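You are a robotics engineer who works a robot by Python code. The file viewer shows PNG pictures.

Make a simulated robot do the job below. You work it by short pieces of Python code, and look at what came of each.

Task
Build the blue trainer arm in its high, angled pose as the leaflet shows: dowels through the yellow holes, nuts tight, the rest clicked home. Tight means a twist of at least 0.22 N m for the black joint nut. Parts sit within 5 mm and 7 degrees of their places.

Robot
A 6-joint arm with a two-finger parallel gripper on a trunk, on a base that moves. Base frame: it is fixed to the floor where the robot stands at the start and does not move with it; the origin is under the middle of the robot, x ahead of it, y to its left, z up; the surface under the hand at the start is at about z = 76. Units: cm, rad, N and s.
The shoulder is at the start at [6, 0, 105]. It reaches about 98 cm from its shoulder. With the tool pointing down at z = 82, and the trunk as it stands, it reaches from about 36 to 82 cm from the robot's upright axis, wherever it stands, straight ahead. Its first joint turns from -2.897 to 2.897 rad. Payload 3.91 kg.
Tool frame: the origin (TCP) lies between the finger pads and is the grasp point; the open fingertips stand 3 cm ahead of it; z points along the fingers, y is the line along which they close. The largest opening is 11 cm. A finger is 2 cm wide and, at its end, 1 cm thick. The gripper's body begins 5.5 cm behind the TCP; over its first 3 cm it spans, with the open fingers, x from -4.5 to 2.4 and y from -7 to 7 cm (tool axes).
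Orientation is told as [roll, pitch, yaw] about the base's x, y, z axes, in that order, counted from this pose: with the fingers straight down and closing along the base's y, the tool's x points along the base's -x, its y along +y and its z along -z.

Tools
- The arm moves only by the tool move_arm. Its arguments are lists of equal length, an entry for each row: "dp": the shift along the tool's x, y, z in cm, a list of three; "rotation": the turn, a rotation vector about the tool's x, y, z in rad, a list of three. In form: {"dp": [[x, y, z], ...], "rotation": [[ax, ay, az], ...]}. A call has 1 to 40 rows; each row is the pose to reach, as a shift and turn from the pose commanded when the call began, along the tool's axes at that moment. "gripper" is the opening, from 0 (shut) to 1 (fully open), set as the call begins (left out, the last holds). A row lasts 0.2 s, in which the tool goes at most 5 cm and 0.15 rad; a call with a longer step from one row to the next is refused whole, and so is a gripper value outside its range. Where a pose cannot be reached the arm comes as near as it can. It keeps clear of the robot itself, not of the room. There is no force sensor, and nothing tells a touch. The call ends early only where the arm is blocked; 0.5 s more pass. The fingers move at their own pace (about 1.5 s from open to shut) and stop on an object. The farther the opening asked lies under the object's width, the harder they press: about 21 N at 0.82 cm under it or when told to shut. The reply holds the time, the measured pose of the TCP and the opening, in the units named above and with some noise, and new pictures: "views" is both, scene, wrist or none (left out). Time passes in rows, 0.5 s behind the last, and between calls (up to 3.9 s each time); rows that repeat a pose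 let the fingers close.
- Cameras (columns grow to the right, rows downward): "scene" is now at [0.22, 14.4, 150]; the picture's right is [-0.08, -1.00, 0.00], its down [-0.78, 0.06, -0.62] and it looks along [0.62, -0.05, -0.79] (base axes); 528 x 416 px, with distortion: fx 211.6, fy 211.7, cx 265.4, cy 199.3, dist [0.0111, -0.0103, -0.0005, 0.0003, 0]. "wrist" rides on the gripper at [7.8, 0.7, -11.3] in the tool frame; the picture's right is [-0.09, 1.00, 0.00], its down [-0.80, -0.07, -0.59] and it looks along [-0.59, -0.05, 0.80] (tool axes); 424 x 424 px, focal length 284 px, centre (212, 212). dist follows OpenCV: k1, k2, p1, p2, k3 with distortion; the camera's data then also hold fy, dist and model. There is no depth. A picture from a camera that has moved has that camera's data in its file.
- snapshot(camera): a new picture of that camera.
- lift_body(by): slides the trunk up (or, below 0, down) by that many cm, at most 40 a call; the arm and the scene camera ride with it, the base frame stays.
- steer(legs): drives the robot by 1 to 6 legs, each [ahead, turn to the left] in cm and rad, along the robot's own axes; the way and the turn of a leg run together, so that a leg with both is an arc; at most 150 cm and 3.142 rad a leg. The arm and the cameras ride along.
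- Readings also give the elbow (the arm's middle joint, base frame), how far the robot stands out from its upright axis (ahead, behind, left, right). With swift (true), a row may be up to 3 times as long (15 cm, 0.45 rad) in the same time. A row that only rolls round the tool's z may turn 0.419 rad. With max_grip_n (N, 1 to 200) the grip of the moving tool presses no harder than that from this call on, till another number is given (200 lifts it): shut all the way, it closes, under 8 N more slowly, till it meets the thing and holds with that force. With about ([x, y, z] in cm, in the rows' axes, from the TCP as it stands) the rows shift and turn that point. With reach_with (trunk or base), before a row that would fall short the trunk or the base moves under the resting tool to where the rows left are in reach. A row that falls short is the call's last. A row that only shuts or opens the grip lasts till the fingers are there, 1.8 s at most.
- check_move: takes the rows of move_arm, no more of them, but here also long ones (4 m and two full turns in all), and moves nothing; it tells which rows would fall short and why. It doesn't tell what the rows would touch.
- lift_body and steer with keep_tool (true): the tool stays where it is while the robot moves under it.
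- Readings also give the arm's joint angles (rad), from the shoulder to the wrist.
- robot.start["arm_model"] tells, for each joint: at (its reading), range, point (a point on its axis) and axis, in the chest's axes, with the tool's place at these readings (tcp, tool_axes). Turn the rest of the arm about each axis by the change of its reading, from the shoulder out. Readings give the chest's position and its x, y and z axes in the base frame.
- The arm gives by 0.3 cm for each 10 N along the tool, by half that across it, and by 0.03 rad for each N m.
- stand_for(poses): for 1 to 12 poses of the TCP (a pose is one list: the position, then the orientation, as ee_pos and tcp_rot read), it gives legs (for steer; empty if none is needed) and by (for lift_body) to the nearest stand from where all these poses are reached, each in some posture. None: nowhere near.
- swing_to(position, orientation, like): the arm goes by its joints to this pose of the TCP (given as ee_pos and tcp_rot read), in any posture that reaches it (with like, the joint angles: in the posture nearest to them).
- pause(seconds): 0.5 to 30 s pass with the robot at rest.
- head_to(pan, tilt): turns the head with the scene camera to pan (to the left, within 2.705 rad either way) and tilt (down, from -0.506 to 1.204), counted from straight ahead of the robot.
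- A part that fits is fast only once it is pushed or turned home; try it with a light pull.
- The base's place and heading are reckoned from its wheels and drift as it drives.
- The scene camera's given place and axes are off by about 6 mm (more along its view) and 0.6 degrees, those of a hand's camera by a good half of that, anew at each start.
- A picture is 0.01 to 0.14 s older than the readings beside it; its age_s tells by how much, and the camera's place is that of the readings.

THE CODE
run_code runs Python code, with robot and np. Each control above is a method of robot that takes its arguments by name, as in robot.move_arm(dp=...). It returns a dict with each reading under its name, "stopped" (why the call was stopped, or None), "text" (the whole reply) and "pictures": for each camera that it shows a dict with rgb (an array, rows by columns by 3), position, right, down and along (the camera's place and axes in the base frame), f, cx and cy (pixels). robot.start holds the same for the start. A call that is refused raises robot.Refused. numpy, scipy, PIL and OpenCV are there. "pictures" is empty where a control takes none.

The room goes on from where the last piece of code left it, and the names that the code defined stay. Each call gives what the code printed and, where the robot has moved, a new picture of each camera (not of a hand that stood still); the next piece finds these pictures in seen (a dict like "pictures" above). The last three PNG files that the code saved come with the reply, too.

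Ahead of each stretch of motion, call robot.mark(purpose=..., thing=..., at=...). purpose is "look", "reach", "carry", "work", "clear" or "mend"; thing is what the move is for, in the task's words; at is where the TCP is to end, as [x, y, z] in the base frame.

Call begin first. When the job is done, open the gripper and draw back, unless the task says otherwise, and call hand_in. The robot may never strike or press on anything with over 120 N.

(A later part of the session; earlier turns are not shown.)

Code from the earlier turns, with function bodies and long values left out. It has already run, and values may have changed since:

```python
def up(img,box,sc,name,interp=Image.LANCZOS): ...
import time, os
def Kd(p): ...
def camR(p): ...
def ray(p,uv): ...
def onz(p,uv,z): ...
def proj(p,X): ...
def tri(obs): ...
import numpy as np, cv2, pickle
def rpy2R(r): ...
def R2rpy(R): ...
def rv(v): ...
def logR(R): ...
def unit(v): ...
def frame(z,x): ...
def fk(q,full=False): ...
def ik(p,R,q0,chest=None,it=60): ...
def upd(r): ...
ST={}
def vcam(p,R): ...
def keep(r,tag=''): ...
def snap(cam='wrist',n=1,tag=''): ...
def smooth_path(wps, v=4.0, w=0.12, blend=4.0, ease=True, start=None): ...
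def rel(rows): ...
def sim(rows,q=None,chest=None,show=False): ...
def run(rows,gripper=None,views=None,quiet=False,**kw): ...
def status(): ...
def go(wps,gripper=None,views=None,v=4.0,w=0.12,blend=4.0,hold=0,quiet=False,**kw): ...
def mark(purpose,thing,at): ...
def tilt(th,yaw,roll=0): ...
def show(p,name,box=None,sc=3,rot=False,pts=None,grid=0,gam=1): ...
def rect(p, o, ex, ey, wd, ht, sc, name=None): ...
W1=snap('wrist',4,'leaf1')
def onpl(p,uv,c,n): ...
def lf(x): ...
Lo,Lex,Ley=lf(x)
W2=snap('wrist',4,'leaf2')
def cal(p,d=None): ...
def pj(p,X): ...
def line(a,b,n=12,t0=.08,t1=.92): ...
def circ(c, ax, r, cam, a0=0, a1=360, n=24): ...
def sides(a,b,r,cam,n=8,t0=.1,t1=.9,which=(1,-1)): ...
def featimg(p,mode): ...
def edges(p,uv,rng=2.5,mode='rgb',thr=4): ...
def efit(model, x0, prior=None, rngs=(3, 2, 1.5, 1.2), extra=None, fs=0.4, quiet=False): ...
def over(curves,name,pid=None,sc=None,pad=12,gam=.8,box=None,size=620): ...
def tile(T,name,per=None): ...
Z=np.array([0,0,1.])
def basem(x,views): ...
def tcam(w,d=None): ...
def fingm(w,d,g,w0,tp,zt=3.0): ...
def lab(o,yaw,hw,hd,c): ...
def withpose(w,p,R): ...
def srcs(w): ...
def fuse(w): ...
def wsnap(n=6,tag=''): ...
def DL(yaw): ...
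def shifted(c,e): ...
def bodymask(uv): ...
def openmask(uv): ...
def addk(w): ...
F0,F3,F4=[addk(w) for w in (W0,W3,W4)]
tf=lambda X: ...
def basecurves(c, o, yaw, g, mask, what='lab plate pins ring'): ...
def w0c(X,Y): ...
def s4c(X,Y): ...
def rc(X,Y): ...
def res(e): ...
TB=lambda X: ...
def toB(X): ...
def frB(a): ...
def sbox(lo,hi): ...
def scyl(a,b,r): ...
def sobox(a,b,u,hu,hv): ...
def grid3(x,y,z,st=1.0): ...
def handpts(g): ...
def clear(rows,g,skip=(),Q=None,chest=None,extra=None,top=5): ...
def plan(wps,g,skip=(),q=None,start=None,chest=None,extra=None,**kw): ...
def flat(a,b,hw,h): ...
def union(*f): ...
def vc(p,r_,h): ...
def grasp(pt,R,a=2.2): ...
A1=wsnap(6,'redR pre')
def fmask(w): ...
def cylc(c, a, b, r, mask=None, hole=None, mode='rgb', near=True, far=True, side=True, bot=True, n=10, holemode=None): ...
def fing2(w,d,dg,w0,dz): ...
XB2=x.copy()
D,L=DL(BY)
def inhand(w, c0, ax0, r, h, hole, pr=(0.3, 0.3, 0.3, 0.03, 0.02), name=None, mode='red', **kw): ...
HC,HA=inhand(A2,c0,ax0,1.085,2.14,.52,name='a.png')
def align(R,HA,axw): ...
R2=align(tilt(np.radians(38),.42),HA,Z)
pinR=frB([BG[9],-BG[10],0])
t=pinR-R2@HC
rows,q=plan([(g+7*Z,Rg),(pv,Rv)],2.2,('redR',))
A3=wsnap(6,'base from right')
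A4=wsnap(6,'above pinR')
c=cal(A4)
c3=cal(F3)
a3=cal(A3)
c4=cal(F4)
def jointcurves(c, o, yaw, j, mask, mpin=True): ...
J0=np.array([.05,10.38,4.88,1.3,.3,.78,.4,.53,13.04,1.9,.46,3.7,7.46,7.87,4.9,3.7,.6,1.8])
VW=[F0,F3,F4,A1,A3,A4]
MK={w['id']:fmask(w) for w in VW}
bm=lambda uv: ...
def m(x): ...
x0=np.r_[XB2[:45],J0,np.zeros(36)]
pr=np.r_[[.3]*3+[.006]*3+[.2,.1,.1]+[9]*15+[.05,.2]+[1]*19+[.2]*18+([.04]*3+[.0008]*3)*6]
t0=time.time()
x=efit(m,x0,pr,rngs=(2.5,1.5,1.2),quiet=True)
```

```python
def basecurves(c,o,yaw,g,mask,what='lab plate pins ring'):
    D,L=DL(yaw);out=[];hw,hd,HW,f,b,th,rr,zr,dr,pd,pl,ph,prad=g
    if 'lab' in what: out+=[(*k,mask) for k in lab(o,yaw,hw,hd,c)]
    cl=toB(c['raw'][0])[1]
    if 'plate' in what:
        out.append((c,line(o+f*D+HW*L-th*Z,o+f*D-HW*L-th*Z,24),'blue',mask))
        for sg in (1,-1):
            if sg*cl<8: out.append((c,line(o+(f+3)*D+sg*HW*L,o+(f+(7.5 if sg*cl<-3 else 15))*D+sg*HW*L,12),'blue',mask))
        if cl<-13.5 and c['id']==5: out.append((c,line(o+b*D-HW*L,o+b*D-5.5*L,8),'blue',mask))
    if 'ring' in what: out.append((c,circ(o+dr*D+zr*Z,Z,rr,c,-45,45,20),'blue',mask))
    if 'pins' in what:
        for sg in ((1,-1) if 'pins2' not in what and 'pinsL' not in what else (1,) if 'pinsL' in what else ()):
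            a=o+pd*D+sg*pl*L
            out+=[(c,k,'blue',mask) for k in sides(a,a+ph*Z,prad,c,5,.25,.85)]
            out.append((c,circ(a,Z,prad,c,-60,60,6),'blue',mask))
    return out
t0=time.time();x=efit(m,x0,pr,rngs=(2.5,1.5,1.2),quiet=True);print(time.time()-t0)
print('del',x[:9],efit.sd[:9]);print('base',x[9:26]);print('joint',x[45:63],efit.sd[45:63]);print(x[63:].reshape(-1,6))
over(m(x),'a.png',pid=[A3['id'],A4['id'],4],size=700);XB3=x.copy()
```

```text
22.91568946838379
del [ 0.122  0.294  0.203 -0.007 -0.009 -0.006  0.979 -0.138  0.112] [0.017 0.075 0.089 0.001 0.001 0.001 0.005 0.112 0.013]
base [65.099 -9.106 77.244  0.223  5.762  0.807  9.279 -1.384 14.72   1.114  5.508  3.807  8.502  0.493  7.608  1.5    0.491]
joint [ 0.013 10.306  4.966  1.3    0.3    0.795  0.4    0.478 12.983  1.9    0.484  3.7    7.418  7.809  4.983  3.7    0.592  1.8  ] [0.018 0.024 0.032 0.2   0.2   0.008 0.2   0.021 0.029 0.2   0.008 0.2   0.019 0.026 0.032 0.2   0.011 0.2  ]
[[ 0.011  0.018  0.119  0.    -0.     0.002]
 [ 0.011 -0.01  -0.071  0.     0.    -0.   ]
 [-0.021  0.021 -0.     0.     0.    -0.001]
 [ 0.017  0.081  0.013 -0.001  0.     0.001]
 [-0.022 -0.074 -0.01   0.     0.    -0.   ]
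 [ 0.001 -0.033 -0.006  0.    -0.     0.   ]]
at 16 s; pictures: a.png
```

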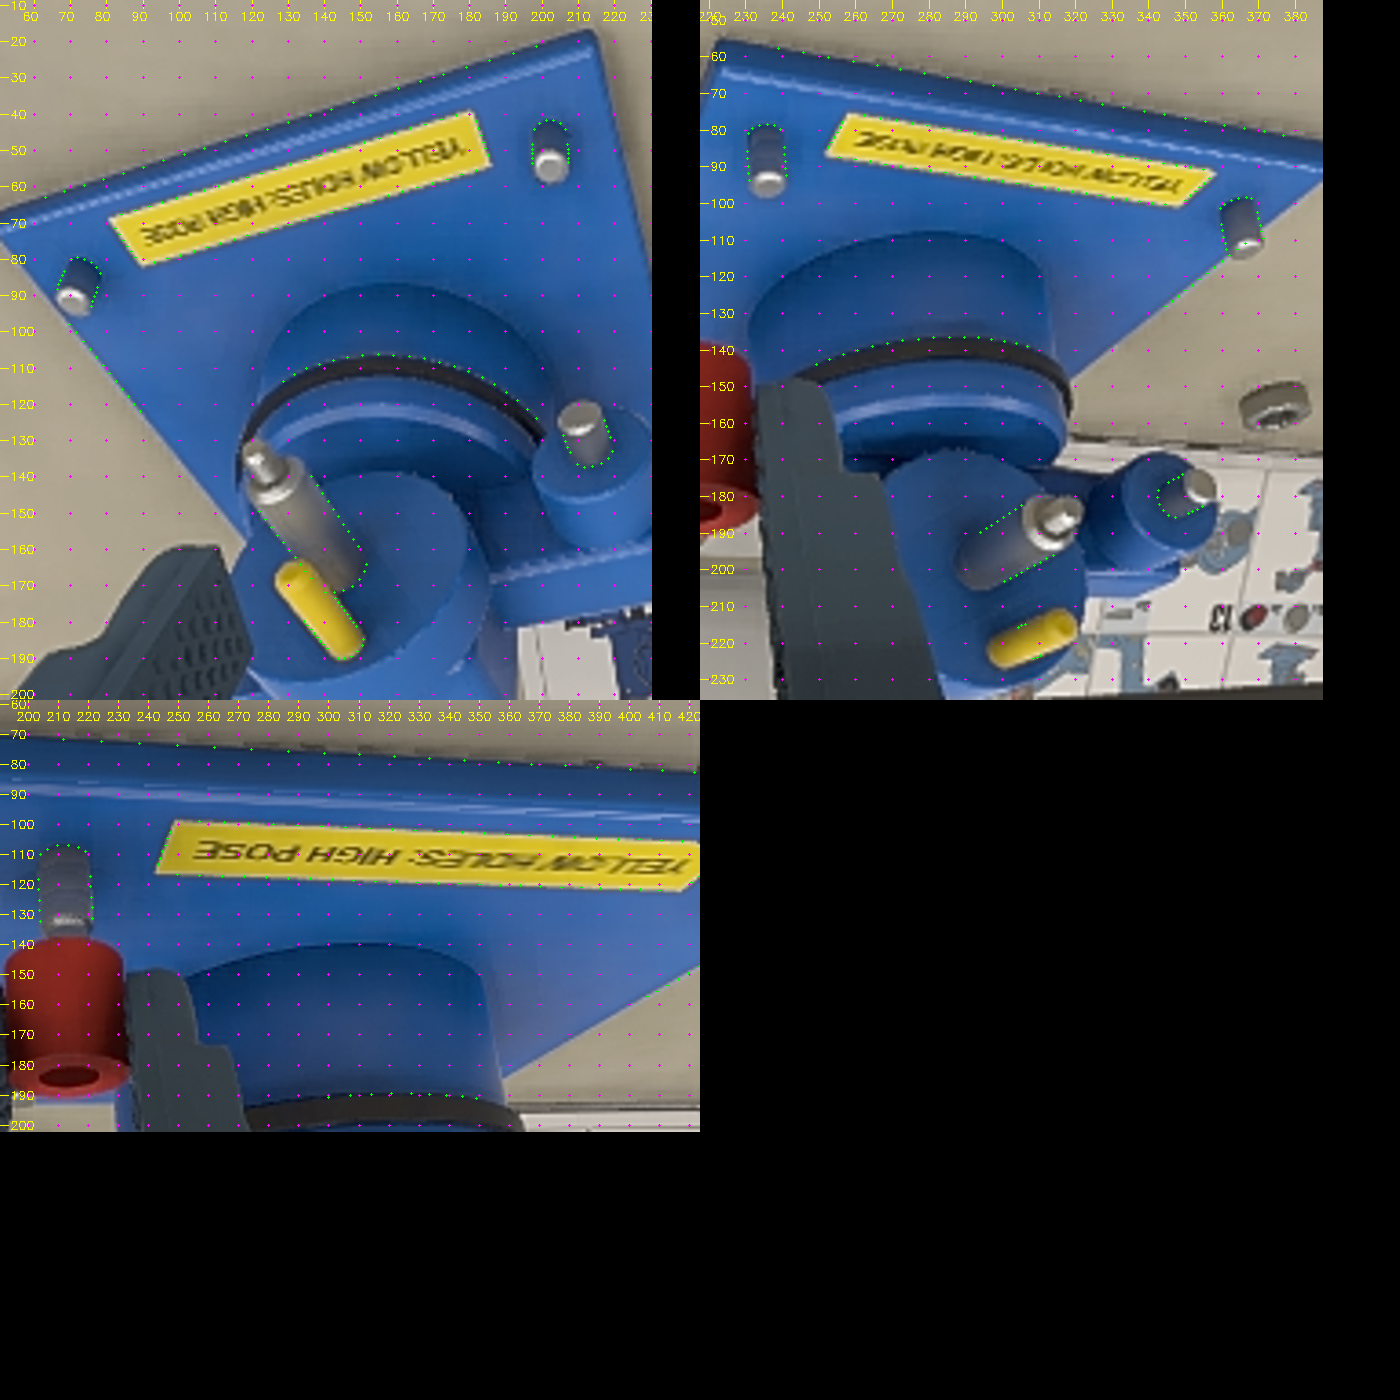

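```python
DEL=XB3[:6].copy();BO=XB3[9:12].copy();BY=XB3[12];BG=XB3[13:26].copy();JG=XB3[45:63].copy();ZT=BO[2]-BG[5];D,L=DL(BY)
def toolpose(w,e):
    c=shifted(cal(w),e);t=tcam(w);R=camR(c)@camR(t).T;return c['position']-R@t['position'],R
HC,HA=inhand(A4,HC,HA,1.085,2.14,.52)
P,R=toolpose(A4,XB3[-6:]);pinR=frB([BG[9],-BG[10],0]);dlt=pinR-(P+R@HC);print('to go',dlt,'axis',R@HA)
t=ST['p']+dlt;R2=ST['R']
mark('work','red bumper',t)
r=go([(t+1.8*Z,R2),(t+.8*Z,R2)],v=.6,blend=.3);A5=wsnap(6,'on pinR')
inhand(A5,HC,HA,1.085,2.14,.52);print(A5['P']-ST['p'])
show(A5,'a.png',(150,100,290,210),8,grid=10,gam=.8);
```

```text
fit [ 0.931  0.001  3.305 -0.003 -0.001] 
 sd [0.02  0.009 0.034 0.005 0.006] rms 0.19 n 78 / 78
to go [ 0.003  0.111 -2.282] axis [-0.003 -0.002  1.   ]
t 17.0 tcp [ 66.13 -16.92  81.13] err(tool) [-0.001 -0.05   0.111] rerr [-0.002 -0.    -0.002] gap 2.11 q [ 0.426  0.857  1.798  1.555  0.482 -2.281]
fit [ 0.95   0.005  3.265 -0.002 -0.   ] 
 sd [0.02  0.009 0.034 0.005 0.006] rms 0.19 n 78 / 78
[ 0.054  0.038 -0.03 ]
at 17 s; pictures: scene, wrist, a.png
```

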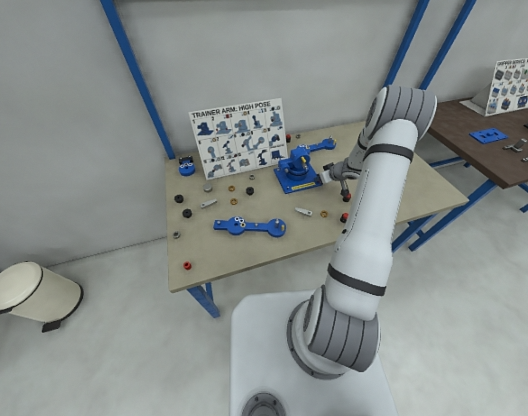

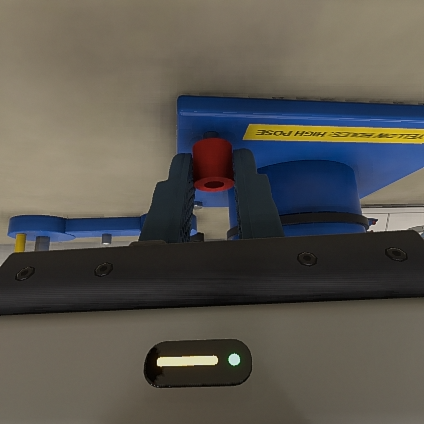

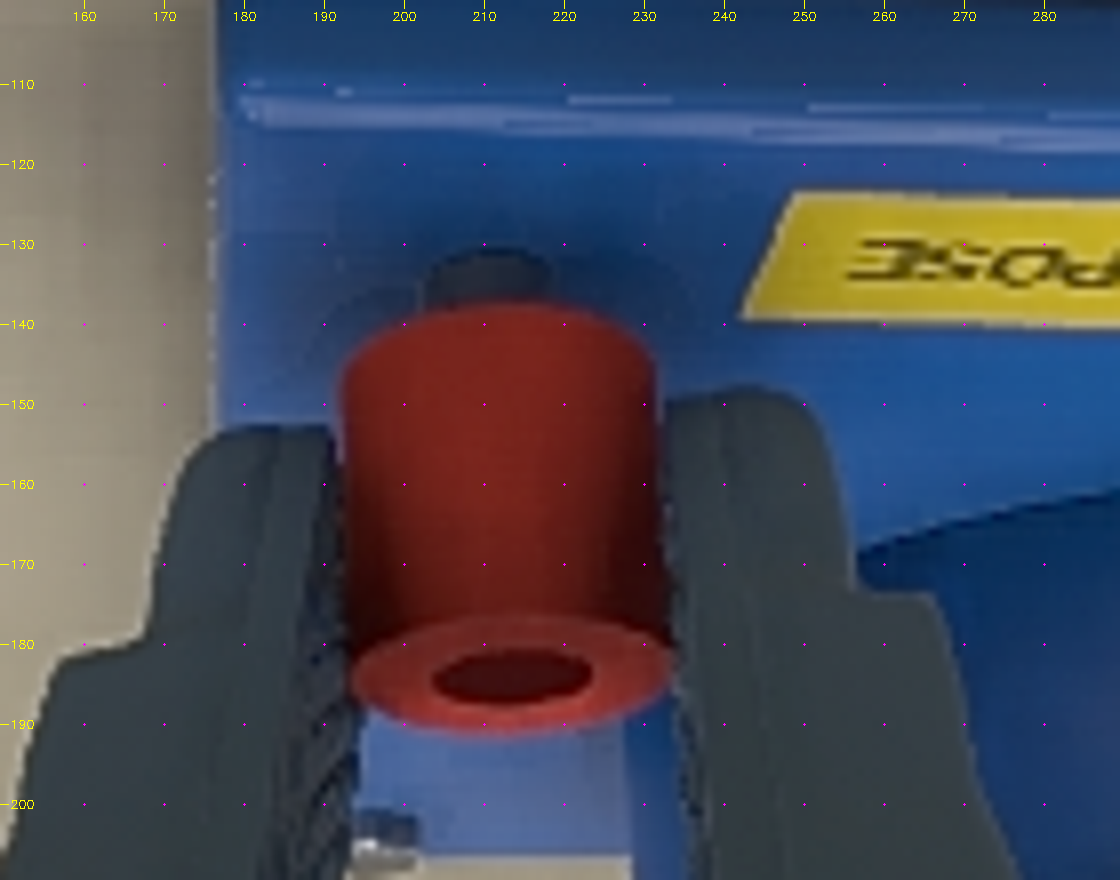

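```python
def locate(w,what='lab plate ring',mask=None,extra=None,pr=(.06,)*3+(.001,)*3,name=None,rngs=(2.5,1.5,1.2)):
    mk=fmask(w);mk2=mk if mask is None else (lambda uv:mk(uv)*mask(uv))
    def m(e):
        c=shifted(cal(w),e);return basecurves(c,BO,BY,BG,mk2,what)+(extra(c,mk2) if extra else [])
    e=efit(m,np.zeros(6),pr,rngs=rngs,quiet=True);n=sum(k[2].sum() for k in efit.M)
    print('locate',e,'rms',np.sqrt((efit.r[:-6]**2).sum()/n).round(2),n)
    if name:over(m(e),name,size=1000)
    w['e']=e;w['PR']=toolpose(w,e);return w['PR']
r=go([(t-.45*Z,R2)],v=.35,hold=1);A6=wsnap(6,'press pinR')
h=inhand(A6,HC,HA,1.085,2.14,.52);P,R=locate(A6,mask=bm);print('tcp-cmd',P-ST['p'],'bumper bottom',toB(P+R@h[0]))
show(A6,'a.png',(150,100,290,210),8,grid=10,gam=.8);
```

```text
t 18.5 tcp [ 66.06 -17.    80.51] err(tool) [-0.314 -0.095 -0.444] rerr [-0.    -0.007  0.   ] gap 2.11 q [ 0.428  0.876  1.792  1.587  0.485 -2.318]
fit [ 0.951 -0.     3.264 -0.001  0.003] 
 sd [0.019 0.009 0.033 0.005 0.006] rms 0.18 n 78 / 78
locate [-0.161 -0.023  0.048 -0.    -0.     0.   ] rms 0.14 77.0
tcp-cmd [-0.081 -0.099  0.528] bumper bottom [ 0.354 -7.643  0.103]
at 19 s; pictures: scene, wrist, a.png
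```

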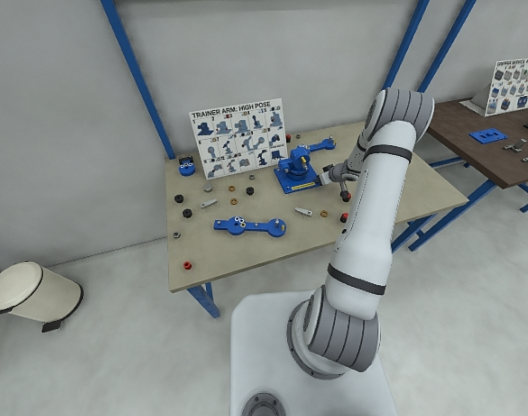

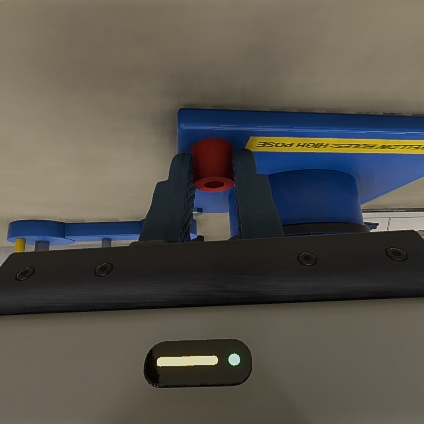

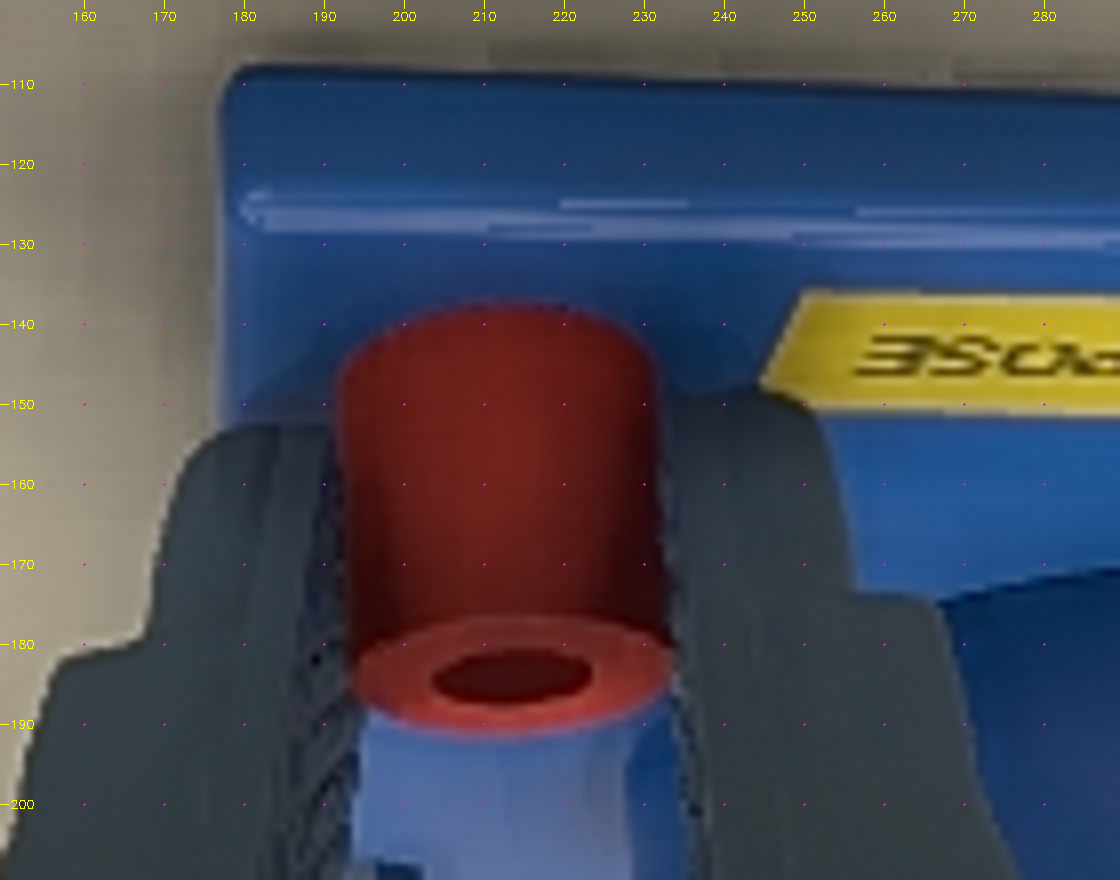

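```python
mark('work','red bumper',t+.7*Z)
r=run([(t,R2),(t+.1*Z,R2),(t+.3*Z,R2),(t+.5*Z,R2),(t+.7*Z,R2)],max_grip_n=3);A7=wsnap(6,'pull pinR')
P,R=locate(A7,mask=bm);print('tcp-cmd',P-ST['p'])
c=shifted(cal(A7),A7['e'])
show(A7,'a.png',(150,100,290,210),8,grid=10,gam=.8,pts=pj(c,np.r_[circ(pinR,Z,1.085,c,-90,90,12),circ(pinR+2.14*Z,Z,1.085,c)]));
```

```text
t 19.8 tcp [ 66.04 -16.93  81.03] err(tool) [ 0.067 -0.023  0.058] rerr [-0.003  0.003  0.001] gap 2.19 q [ 0.428  0.86   1.794  1.543  0.482 -2.271]
locate [-0.029 -0.032 -0.004 -0.    -0.     0.   ] rms 0.1 82.0
tcp-cmd [-0.02  -0.057 -0.026]
at 20 s; pictures: scene, wrist, a.png
```

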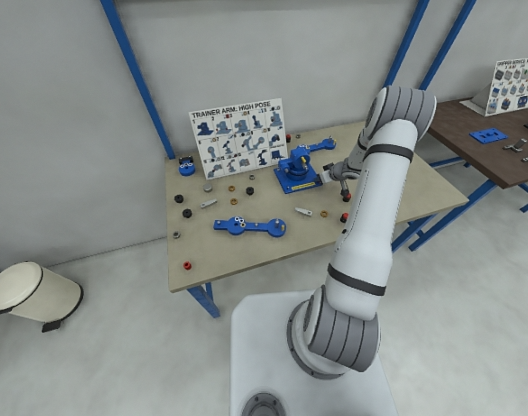

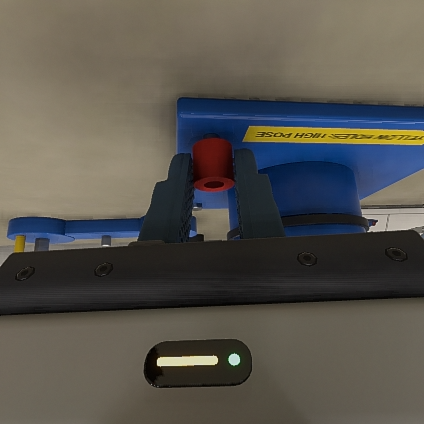

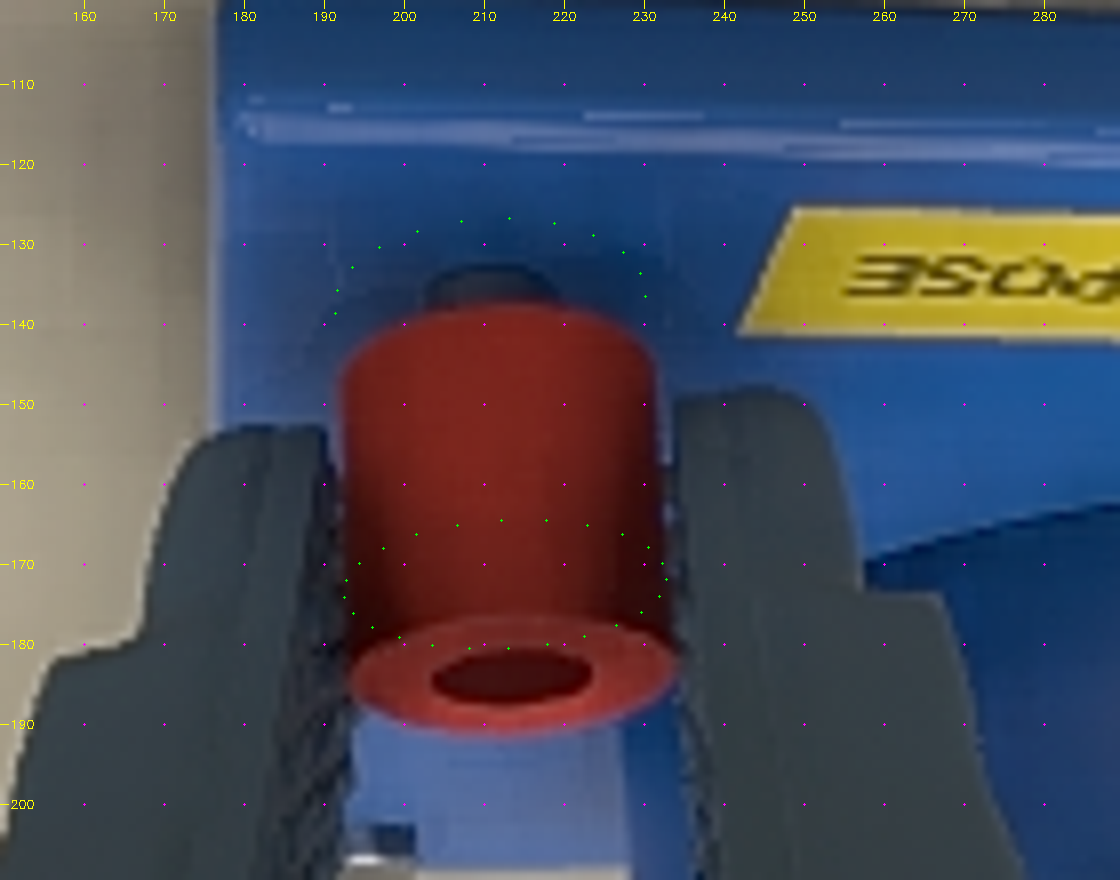

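```python
mark('mend','red bumper',t)
r=run([(t+.8*Z,R2),(t+1.3*Z,R2),(t+1.9*Z,R2),(t+1.9*Z,R2),(t+1.5*Z,R2),(t+1.0*Z,R2),(t+.5*Z,R2),(t+.1*Z,R2),(t-.3*Z,R2),(t-.65*Z,R2),(t-.65*Z,R2)],max_grip_n=200);A8=wsnap(6,'press2 pinR')
h=inhand(A8,HC,HA,1.085,2.14,.52);P,R=locate(A8,mask=bm);print('tcp-cmd',P-ST['p'],'bumper bottom',toB(P+R@h[0]))
c=shifted(cal(A8),A8['e'])
show(A8,'a.png',(150,100,290,210),8,grid=10,gam=.8,pts=pj(c,np.r_[circ(pinR,Z,1.085,c,-90,90,12),circ(pinR+2.14*Z,Z,1.085,c)]));
```

```text
t 22.2 tcp [ 66.03 -16.91  80.48] err(tool) [-0.426 -0.    -0.572] rerr [-0.002 -0.006 -0.002] gap 2.1 q [ 0.429  0.878  1.789  1.58   0.489 -2.313]
fit [ 0.952 -0.     3.25   0.     0.003] 
 sd [0.019 0.009 0.033 0.005 0.006] rms 0.18 n 78 / 78
locate [-0.089 -0.067  0.016  0.001 -0.     0.   ] rms 0.14 77.0
tcp-cmd [-0.078 -0.089  0.721] bumper bottom [ 0.347 -7.628  0.105]
at 22 s; pictures: scene, wrist, a.png
```

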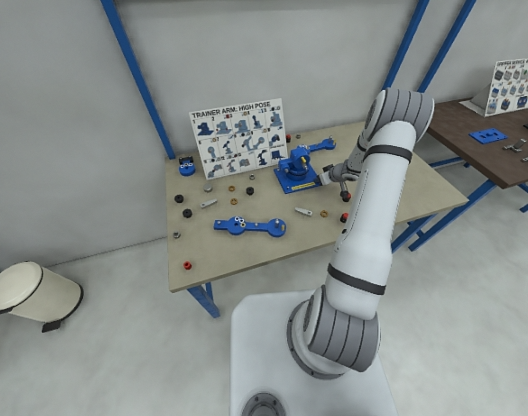

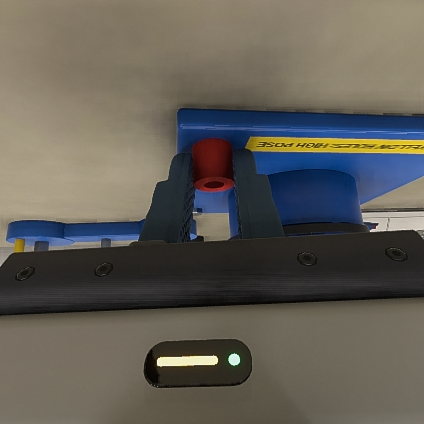

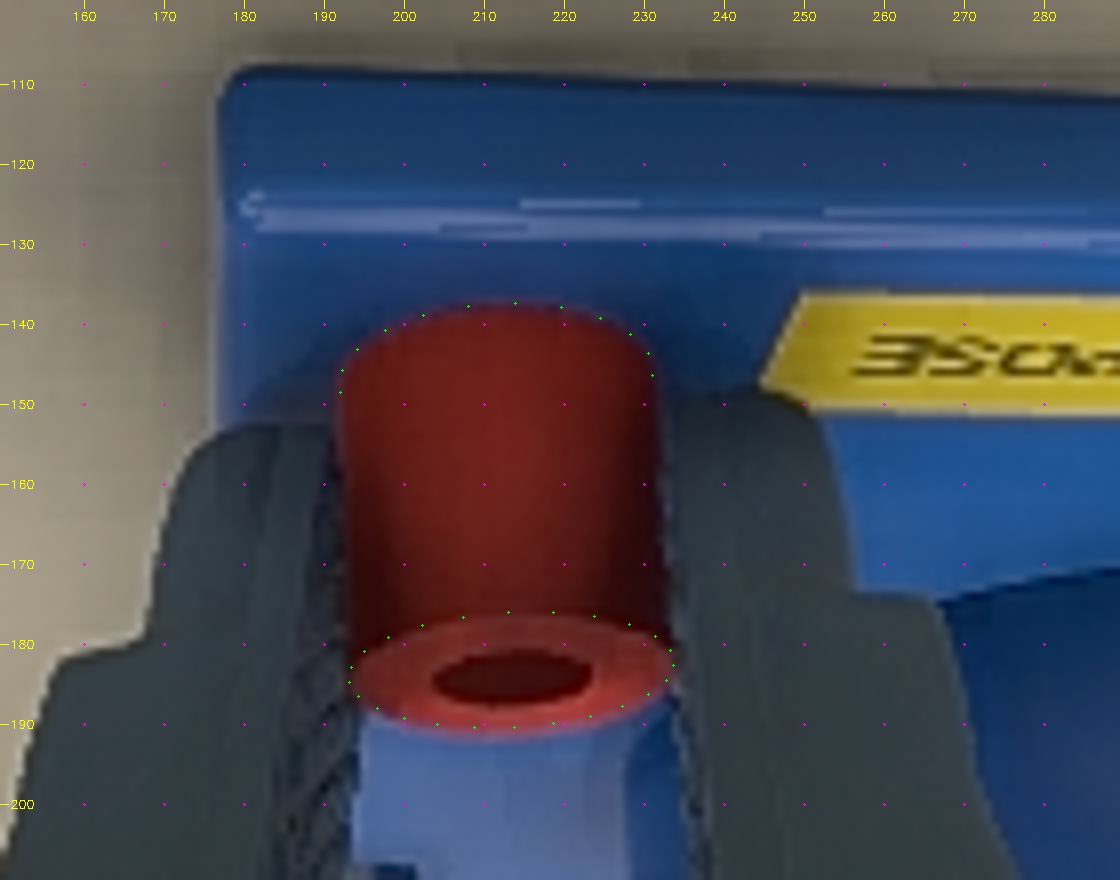

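```python
t=t+np.array([-.04,-.05,.06])
mark('work','red bumper',t+.5*Z)
r=run([(t-.25*Z,R2),(t-.05*Z,R2)])
r=run([(t-.05*Z,R2)]*3+[(t+.1*Z,R2),(t+.3*Z,R2),(t+.5*Z,R2)],max_grip_n=1);A9=wsnap(6,'pull2 pinR')
P,R=locate(A9,mask=bm);print('tcp-cmd',P-ST['p'])
c=shifted(cal(A9),A9['e'])
show(A9,'a.png',(150,100,290,210),8,grid=10,gam=.8,pts=pj(c,np.r_[circ(pinR,Z,1.085,c,-90,90,12),circ(pinR+2.14*Z,Z,1.085,c)]));
```

```text
t 22.9 tcp [ 66.05 -16.9   80.5 ] err(tool) [-0.094  0.03  -0.02 ] rerr [-0.005  0.002  0.001] gap 2.1 q [ 0.428  0.873  1.791  1.566  0.483 -2.295]
t 24.4 tcp [ 66.05 -17.    80.94] err(tool) [ 0.006 -0.061  0.042] rerr [-0.006  0.002  0.001] gap 2.19 q [ 0.428  0.864  1.794  1.552  0.483 -2.279]
locate [-0.07   0.055 -0.025 -0.     0.     0.001] rms 0.12 80.0
tcp-cmd [-0.01  -0.023 -0.039]
at 24 s; pictures: scene, wrist, a.png
```

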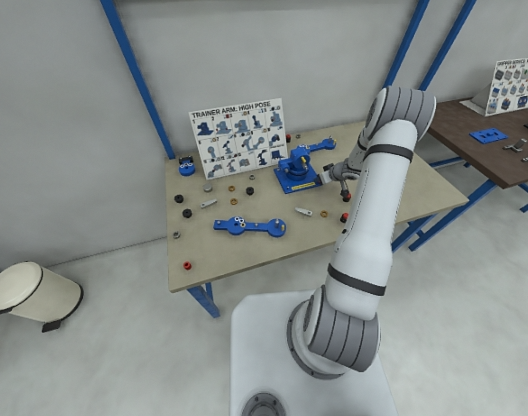

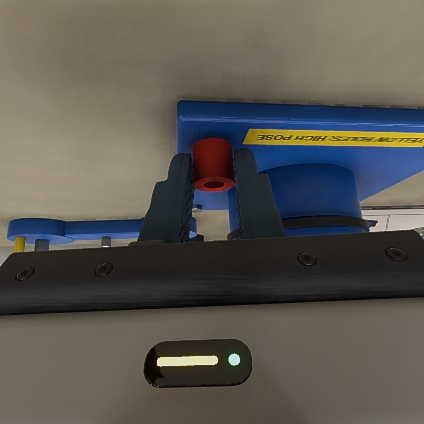

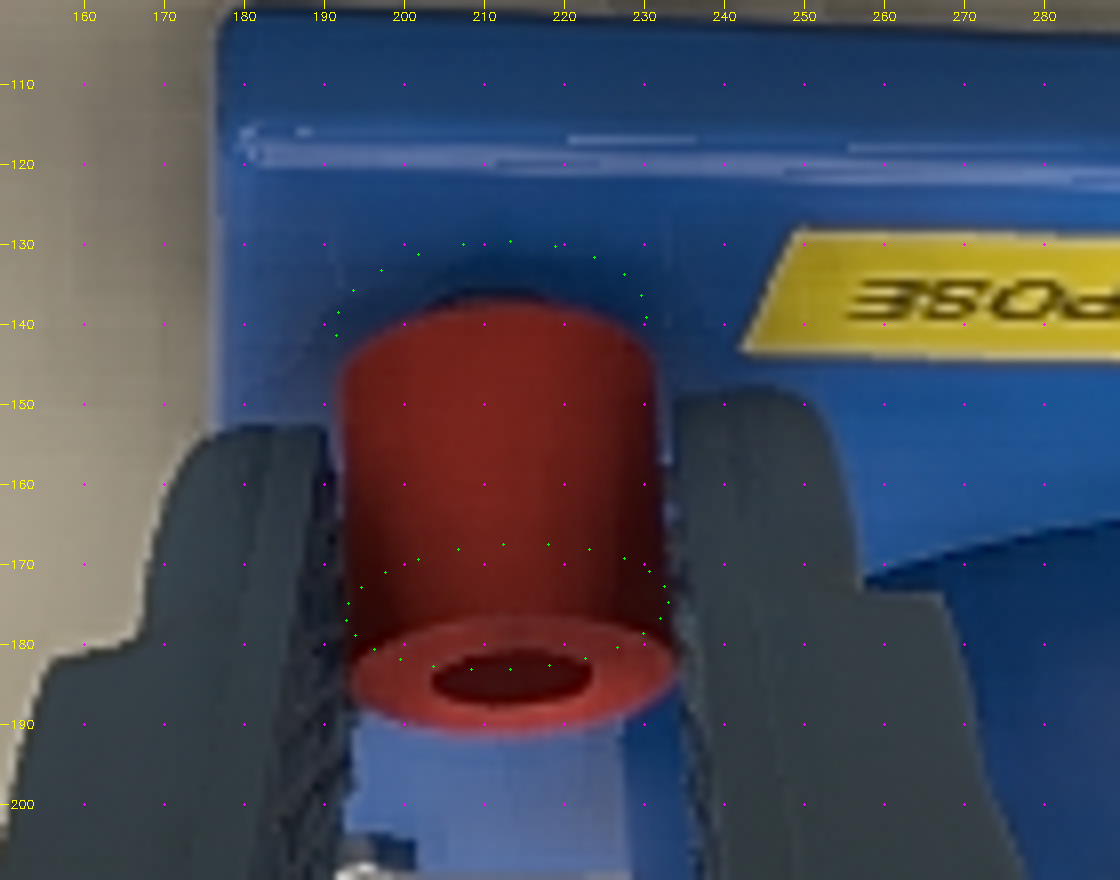

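```python
mark('mend','red bumper',t+.5*Z)
r=run([(t+.25*Z,R2),(t,R2)])
r=run([(t,R2)],gripper=.25,max_grip_n=200)
u=t+.5*Z
r=run([(t+.25*Z,R2),(u,R2)]);A10=wsnap(6,'free on pinR')
P,R=locate(A10,mask=bm);c=shifted(cal(A10),A10['e'])
show(A10,'a.png',(150,100,290,210),8,grid=10,gam=.8,pts=pj(c,np.r_[circ(pinR,Z,1.085,c,-90,90,12),circ(pinR+2.14*Z,Z,1.085,c)]));
x=efit(lambda x:cylc(c,x,x+2.14*Z,1.085,bodymask,.52,mode='red',n=14),pinR,[.1,.1,.3]);print(toB(x))
```

```text
t 25.0 tcp [ 66.   -16.89  80.4 ] err(tool) [0.031 0.059 0.073] rerr [-0.006  0.002  0.001] gap 2.19 q [ 0.428  0.873  1.791  1.562  0.483 -2.293]
t 25.7 tcp [ 66.01 -16.89  80.36] err(tool) [0.049 0.055 0.11 ] rerr [-0.006  0.002  0.001] gap 2.78 q [ 0.428  0.874  1.791  1.562  0.483 -2.293]
t 26.4 tcp [ 66.11 -16.97  81.09] err(tool) [-0.139 -0.059 -0.035] rerr [-0.006  0.002  0.001] gap 2.78 q [ 0.428  0.862  1.794  1.548  0.483 -2.278]
locate [-0.088 -0.003 -0.054 -0.     0.     0.   ] rms 0.11 83.0
fit [ 67.127 -16.447  77.332] 
 sd [0.031 0.013 0.016] rms 0.21 n 77 / 78
[ 0.351 -7.608  0.089]
at 26 s; pictures: scene, wrist, a.png
```

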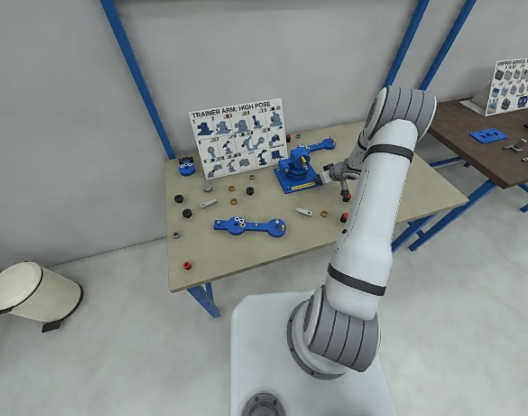

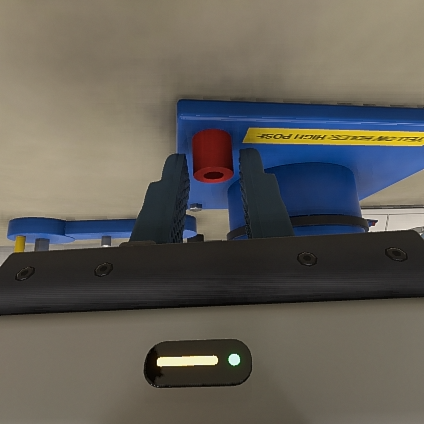

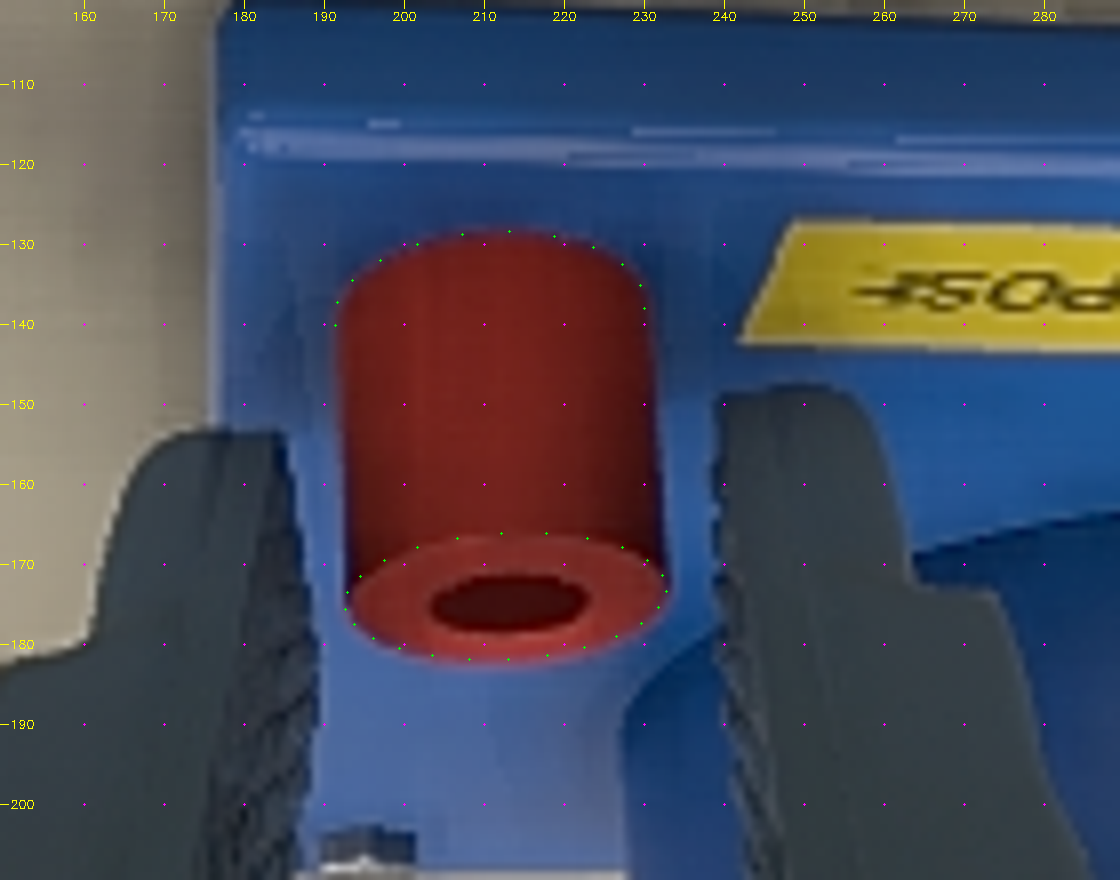

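```python
r=run([(u,R2)],gripper=0)
mark('mend','red bumper',u)
r=go([(u+2.5*Z,R2),(u+4.2*Z-.5*D,R2)],v=1.5,blend=.5)
A11=wsnap(6,'clear');P,R=locate(A11,mask=bm)
HC2,HA2=inhand(A11,HC+.5*np.array([.62,0,.79]),HA,1.085,2.14,.52,name='a.png');print(toB(P+R@HC2),P-ST['p'])
```

```text
t 27.0 tcp [ 66.15 -16.95  81.06] err(tool) [-0.156 -0.057  0.016] rerr [-0.006  0.002  0.001] gap 2.08 q [ 0.428  0.862  1.794  1.546  0.483 -2.276]
t 28.5 tcp [ 65.51 -17.04  85.09] err(tool) [0.052 0.025 0.07 ] rerr [-0.006  0.002  0.001] gap 2.08 q [ 0.433  0.771  1.826  1.433  0.49  -2.152]
locate [-0.007 -0.005 -0.027  0.    -0.     0.   ] rms 0.12 100.0
fit [1.297 0.005 3.636 0.011 0.003] 
 sd [0.019 0.009 0.035 0.005 0.006] rms 0.24 n 78 / 78
[-0.149 -7.576  4.204] [ 0.013  0.021 -0.064]
at 28 s; pictures: scene, wrist, a.png
```

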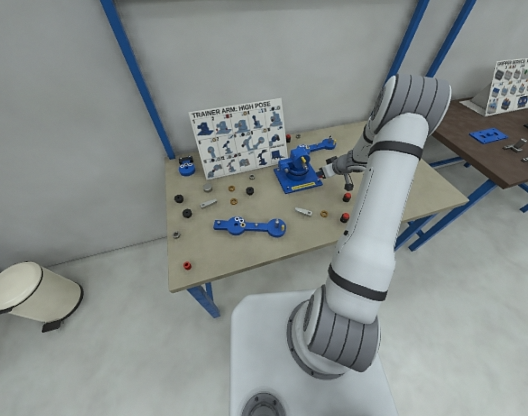

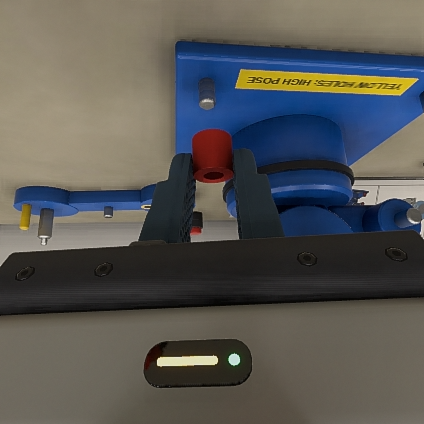

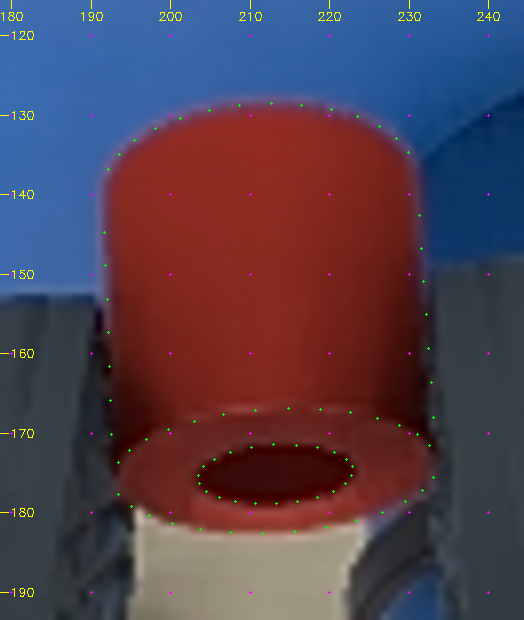

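```python
fw=unit(R2[:,2]*[1,1,0])
mark('work','red bumper',u)
rows=smooth_path([(u+2.4*Z,R2),(u+1.6*Z,R2)],v=1.2,blend=.3)+[(u+h*Z+max(0,-h)*.28*fw,R2) for h in(1.1,.6,.2,-.15,-.5,-.5,-.5)]
r=run(rows);A12=wsnap(6,'press3')
def bump(w,ref,name=None):
    P,R=locate(w,mask=lambda uv:1.-((uv[:,0]>190)&(uv[:,0]<235)&(uv[:,1]>125)));c=shifted(cal(w),w['e'])
    f=lambda x:cylc(c,ref+x[0]*Z+x[2]*np.cross(Z,fw),ref+(x[0]+2.16)*Z+x[2]*np.cross(Z,fw),x[1],bodymask,.52,mode='red',n=14)
    x=efit(f,[0,1.1,0],[.5,.02,.1],rngs=(4,3,2,1.5),quiet=True);print('tcp-cmd',P-ST['p'],'bumper height,r,side',x)
    if name:over(f(x),name,pad=30,size=900)
bump(A12,pinR)
r=run([(u-.25*Z,R2),(u-.05*Z,R2)])
r=run([(u-.05*Z,R2)]*3+[(u+.05*Z,R2),(u+.17*Z,R2)],max_grip_n=1);A13=wsnap(6,'pull3');bump(A13,pinR,'a.png')
```

```text
t 31.0 tcp [ 66.18 -16.91  80.88] err(tool) [-0.277 -0.032 -0.295] rerr [-0.004 -0.003  0.   ] gap 2.08 q [ 0.429  0.867  1.791  1.552  0.487 -2.281]
locate [-0.103 -0.015  0.007  0.     0.     0.   ] rms 0.13 81.0
tcp-cmd [-0.132 -0.09   0.514] bumper height,r,side [0.006 1.095 0.009]
t 31.6 tcp [ 66.19 -16.92  80.88] err(tool) [-0.114 -0.045  0.149] rerr [-0.009 -0.002 -0.001] gap 2.08 q [ 0.429  0.864  1.792  1.546  0.487 -2.276]
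t 32.9 tcp [ 66.14 -17.01  81.15] err(tool) [-0.08  -0.107  0.059] rerr [0.003 0.004 0.002] gap 2.16 q [ 0.426  0.857  1.799  1.559  0.476 -2.281]
locate [-0.114 -0.013 -0.011  0.     0.     0.   ] rms 0.11 81.0
tcp-cmd [-0.011 -0.037  0.027] bumper height,r,side [ 0.17   1.099 -0.015]
at 33 s; pictures: scene, wrist, a.png
```

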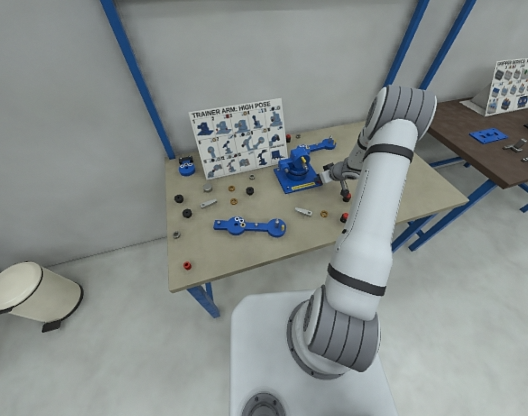

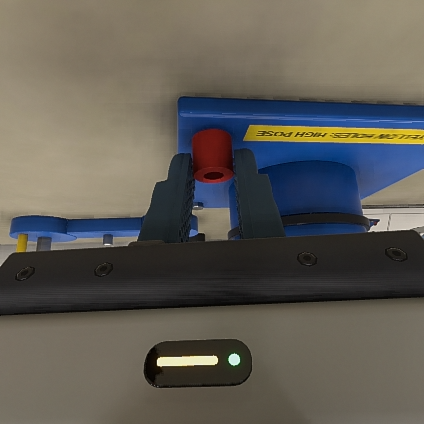

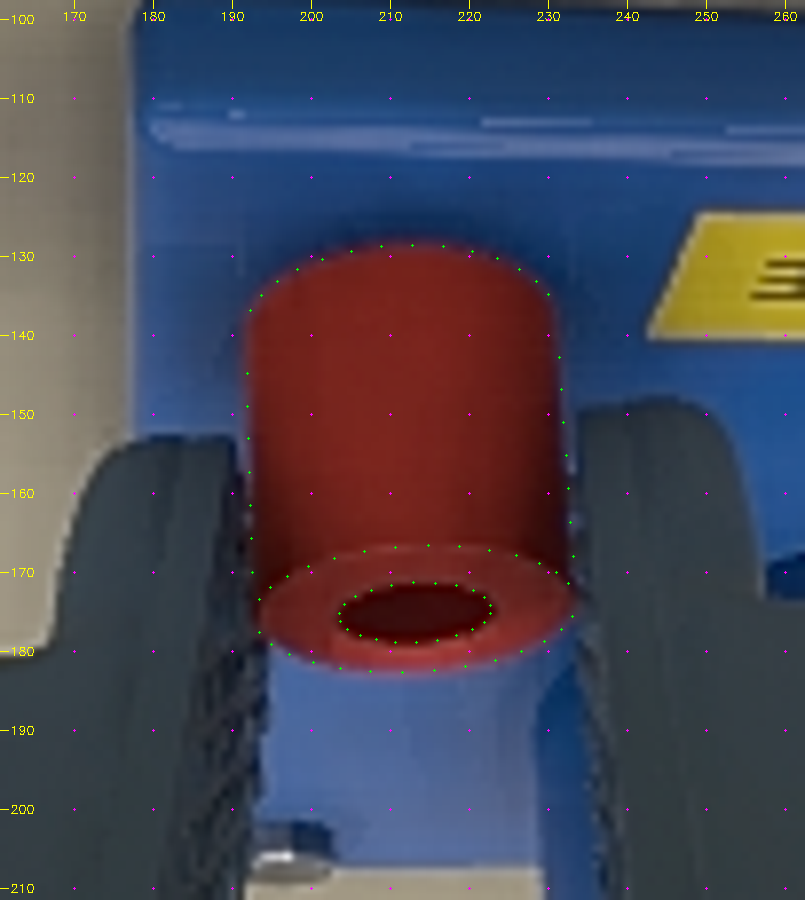

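```python
mark('mend','red bumper',u)
rows=[(u+h*Z,R2) for h in(.3,.9,1.8,2.7,3.2,3.2,2.6,1.9,1.3,.8,.4,.15)]
r=run(rows,max_grip_n=200);A14=wsnap(6,'near seat');bump(A14,pinR)
mark('work','red bumper',u)
r=run([(u+h*Z+max(0,-h)*.15*fw,R2) for h in(-.1,-.4,-.4)]);A15=wsnap(6,'press4');bump(A15,pinR)
r=run([(u-.2*Z,R2),(u-.05*Z,R2)],gripper=.26)
r=run([(u-.05*Z,R2)],gripper=0,max_grip_n=1)
r=run([(u+.05*Z,R2),(u+.15*Z,R2),(u+.25*Z,R2)]);A16=wsnap(6,'pull4');bump(A16,pinR,'a.png')
```

```text
t 35.6 tcp [ 66.18 -17.04  81.1 ] err(tool) [-0.081 -0.151  0.097] rerr [ 0.002 -0.     0.003] gap 2.11 q [ 0.428  0.859  1.798  1.557  0.478 -2.281]
locate [-0.11  -0.003  0.051  0.    -0.     0.   ] rms 0.1 81.0
tcp-cmd [ 0.03  -0.068  0.01 ] bumper height,r,side [ 0.15   1.094 -0.056]
t 36.3 tcp [ 66.11 -16.98  80.84] err(tool) [-0.181 -0.068 -0.192] rerr [ 0.005 -0.003  0.002] gap 2.11 q [ 0.426  0.864  1.796  1.573  0.478 -2.299]
locate [-0.068  0.009  0.077  0.    -0.     0.   ] rms 0.12 81.0
tcp-cmd [-0.033 -0.083  0.4  ] bumper height,r,side [-0.002  1.094 -0.049]
t 37.2 tcp [ 66.05 -16.91  80.85] err(tool) [0.002 0.021 0.096] rerr [ 0.001 -0.002 -0.001] gap 2.91 q [ 0.428  0.864  1.799  1.58   0.478 -2.306]
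t 39.2 tcp [ 66.04 -16.91  80.88] err(tool) [-0.009  0.025  0.067] rerr [ 0.002 -0.    -0.001] gap 2.17 q [ 0.428  0.864  1.798  1.574  0.478 -2.302]
t 40.0 tcp [ 66.1  -16.84  81.13] err(tool) [-0.044  0.064  0.158] rerr [ 0.005 -0.001  0.002] gap 2.17 q [ 0.426  0.857  1.799  1.564  0.478 -2.29 ]
locate [-0.082 -0.065 -0.026  0.     0.     0.   ] rms 0.11 81.0
tcp-cmd [-0.007 -0.053 -0.057] bumper height,r,side [ 0.012  1.097 -0.037]
at 40 s; pictures: scene, wrist, a.png
```

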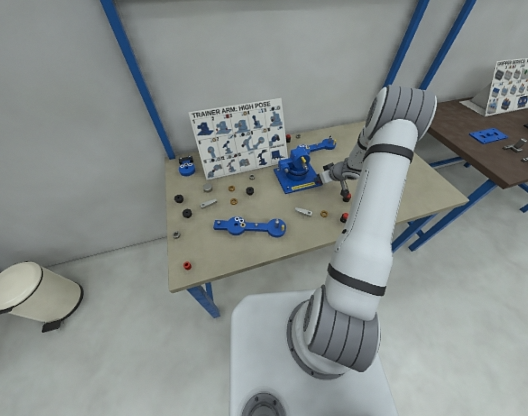

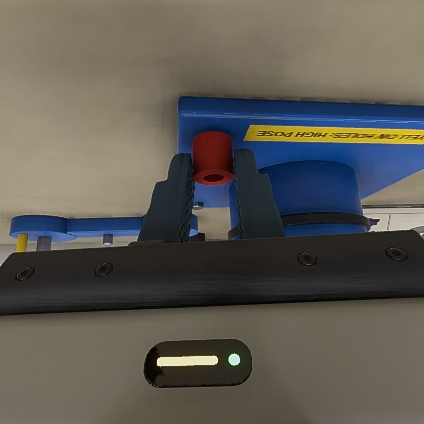

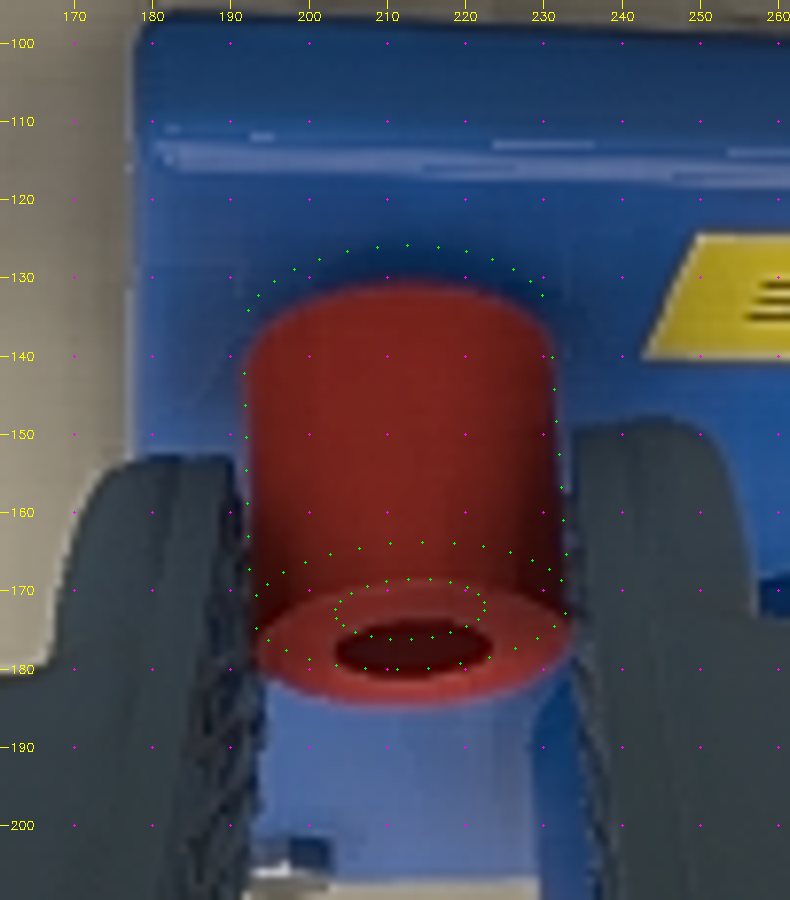

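```python
a=rect(W1,Lo+Lex*8.14,Lex,Ley,16.3,8.9,85);b=rect(W2,Lo+Lex*24.4+Ley*17.7,Lex,Ley,16.3,8.9,85)
tile([a,b],'a.png',per=1)
a=show(A11,None,(185,70,230,120),14,gam=.7);b=show(A3,None,(220,70,255,105),18,gam=.7);tile([a,b],'b.png')
```

```text
at 40 s; pictures: a.png, b.png
```

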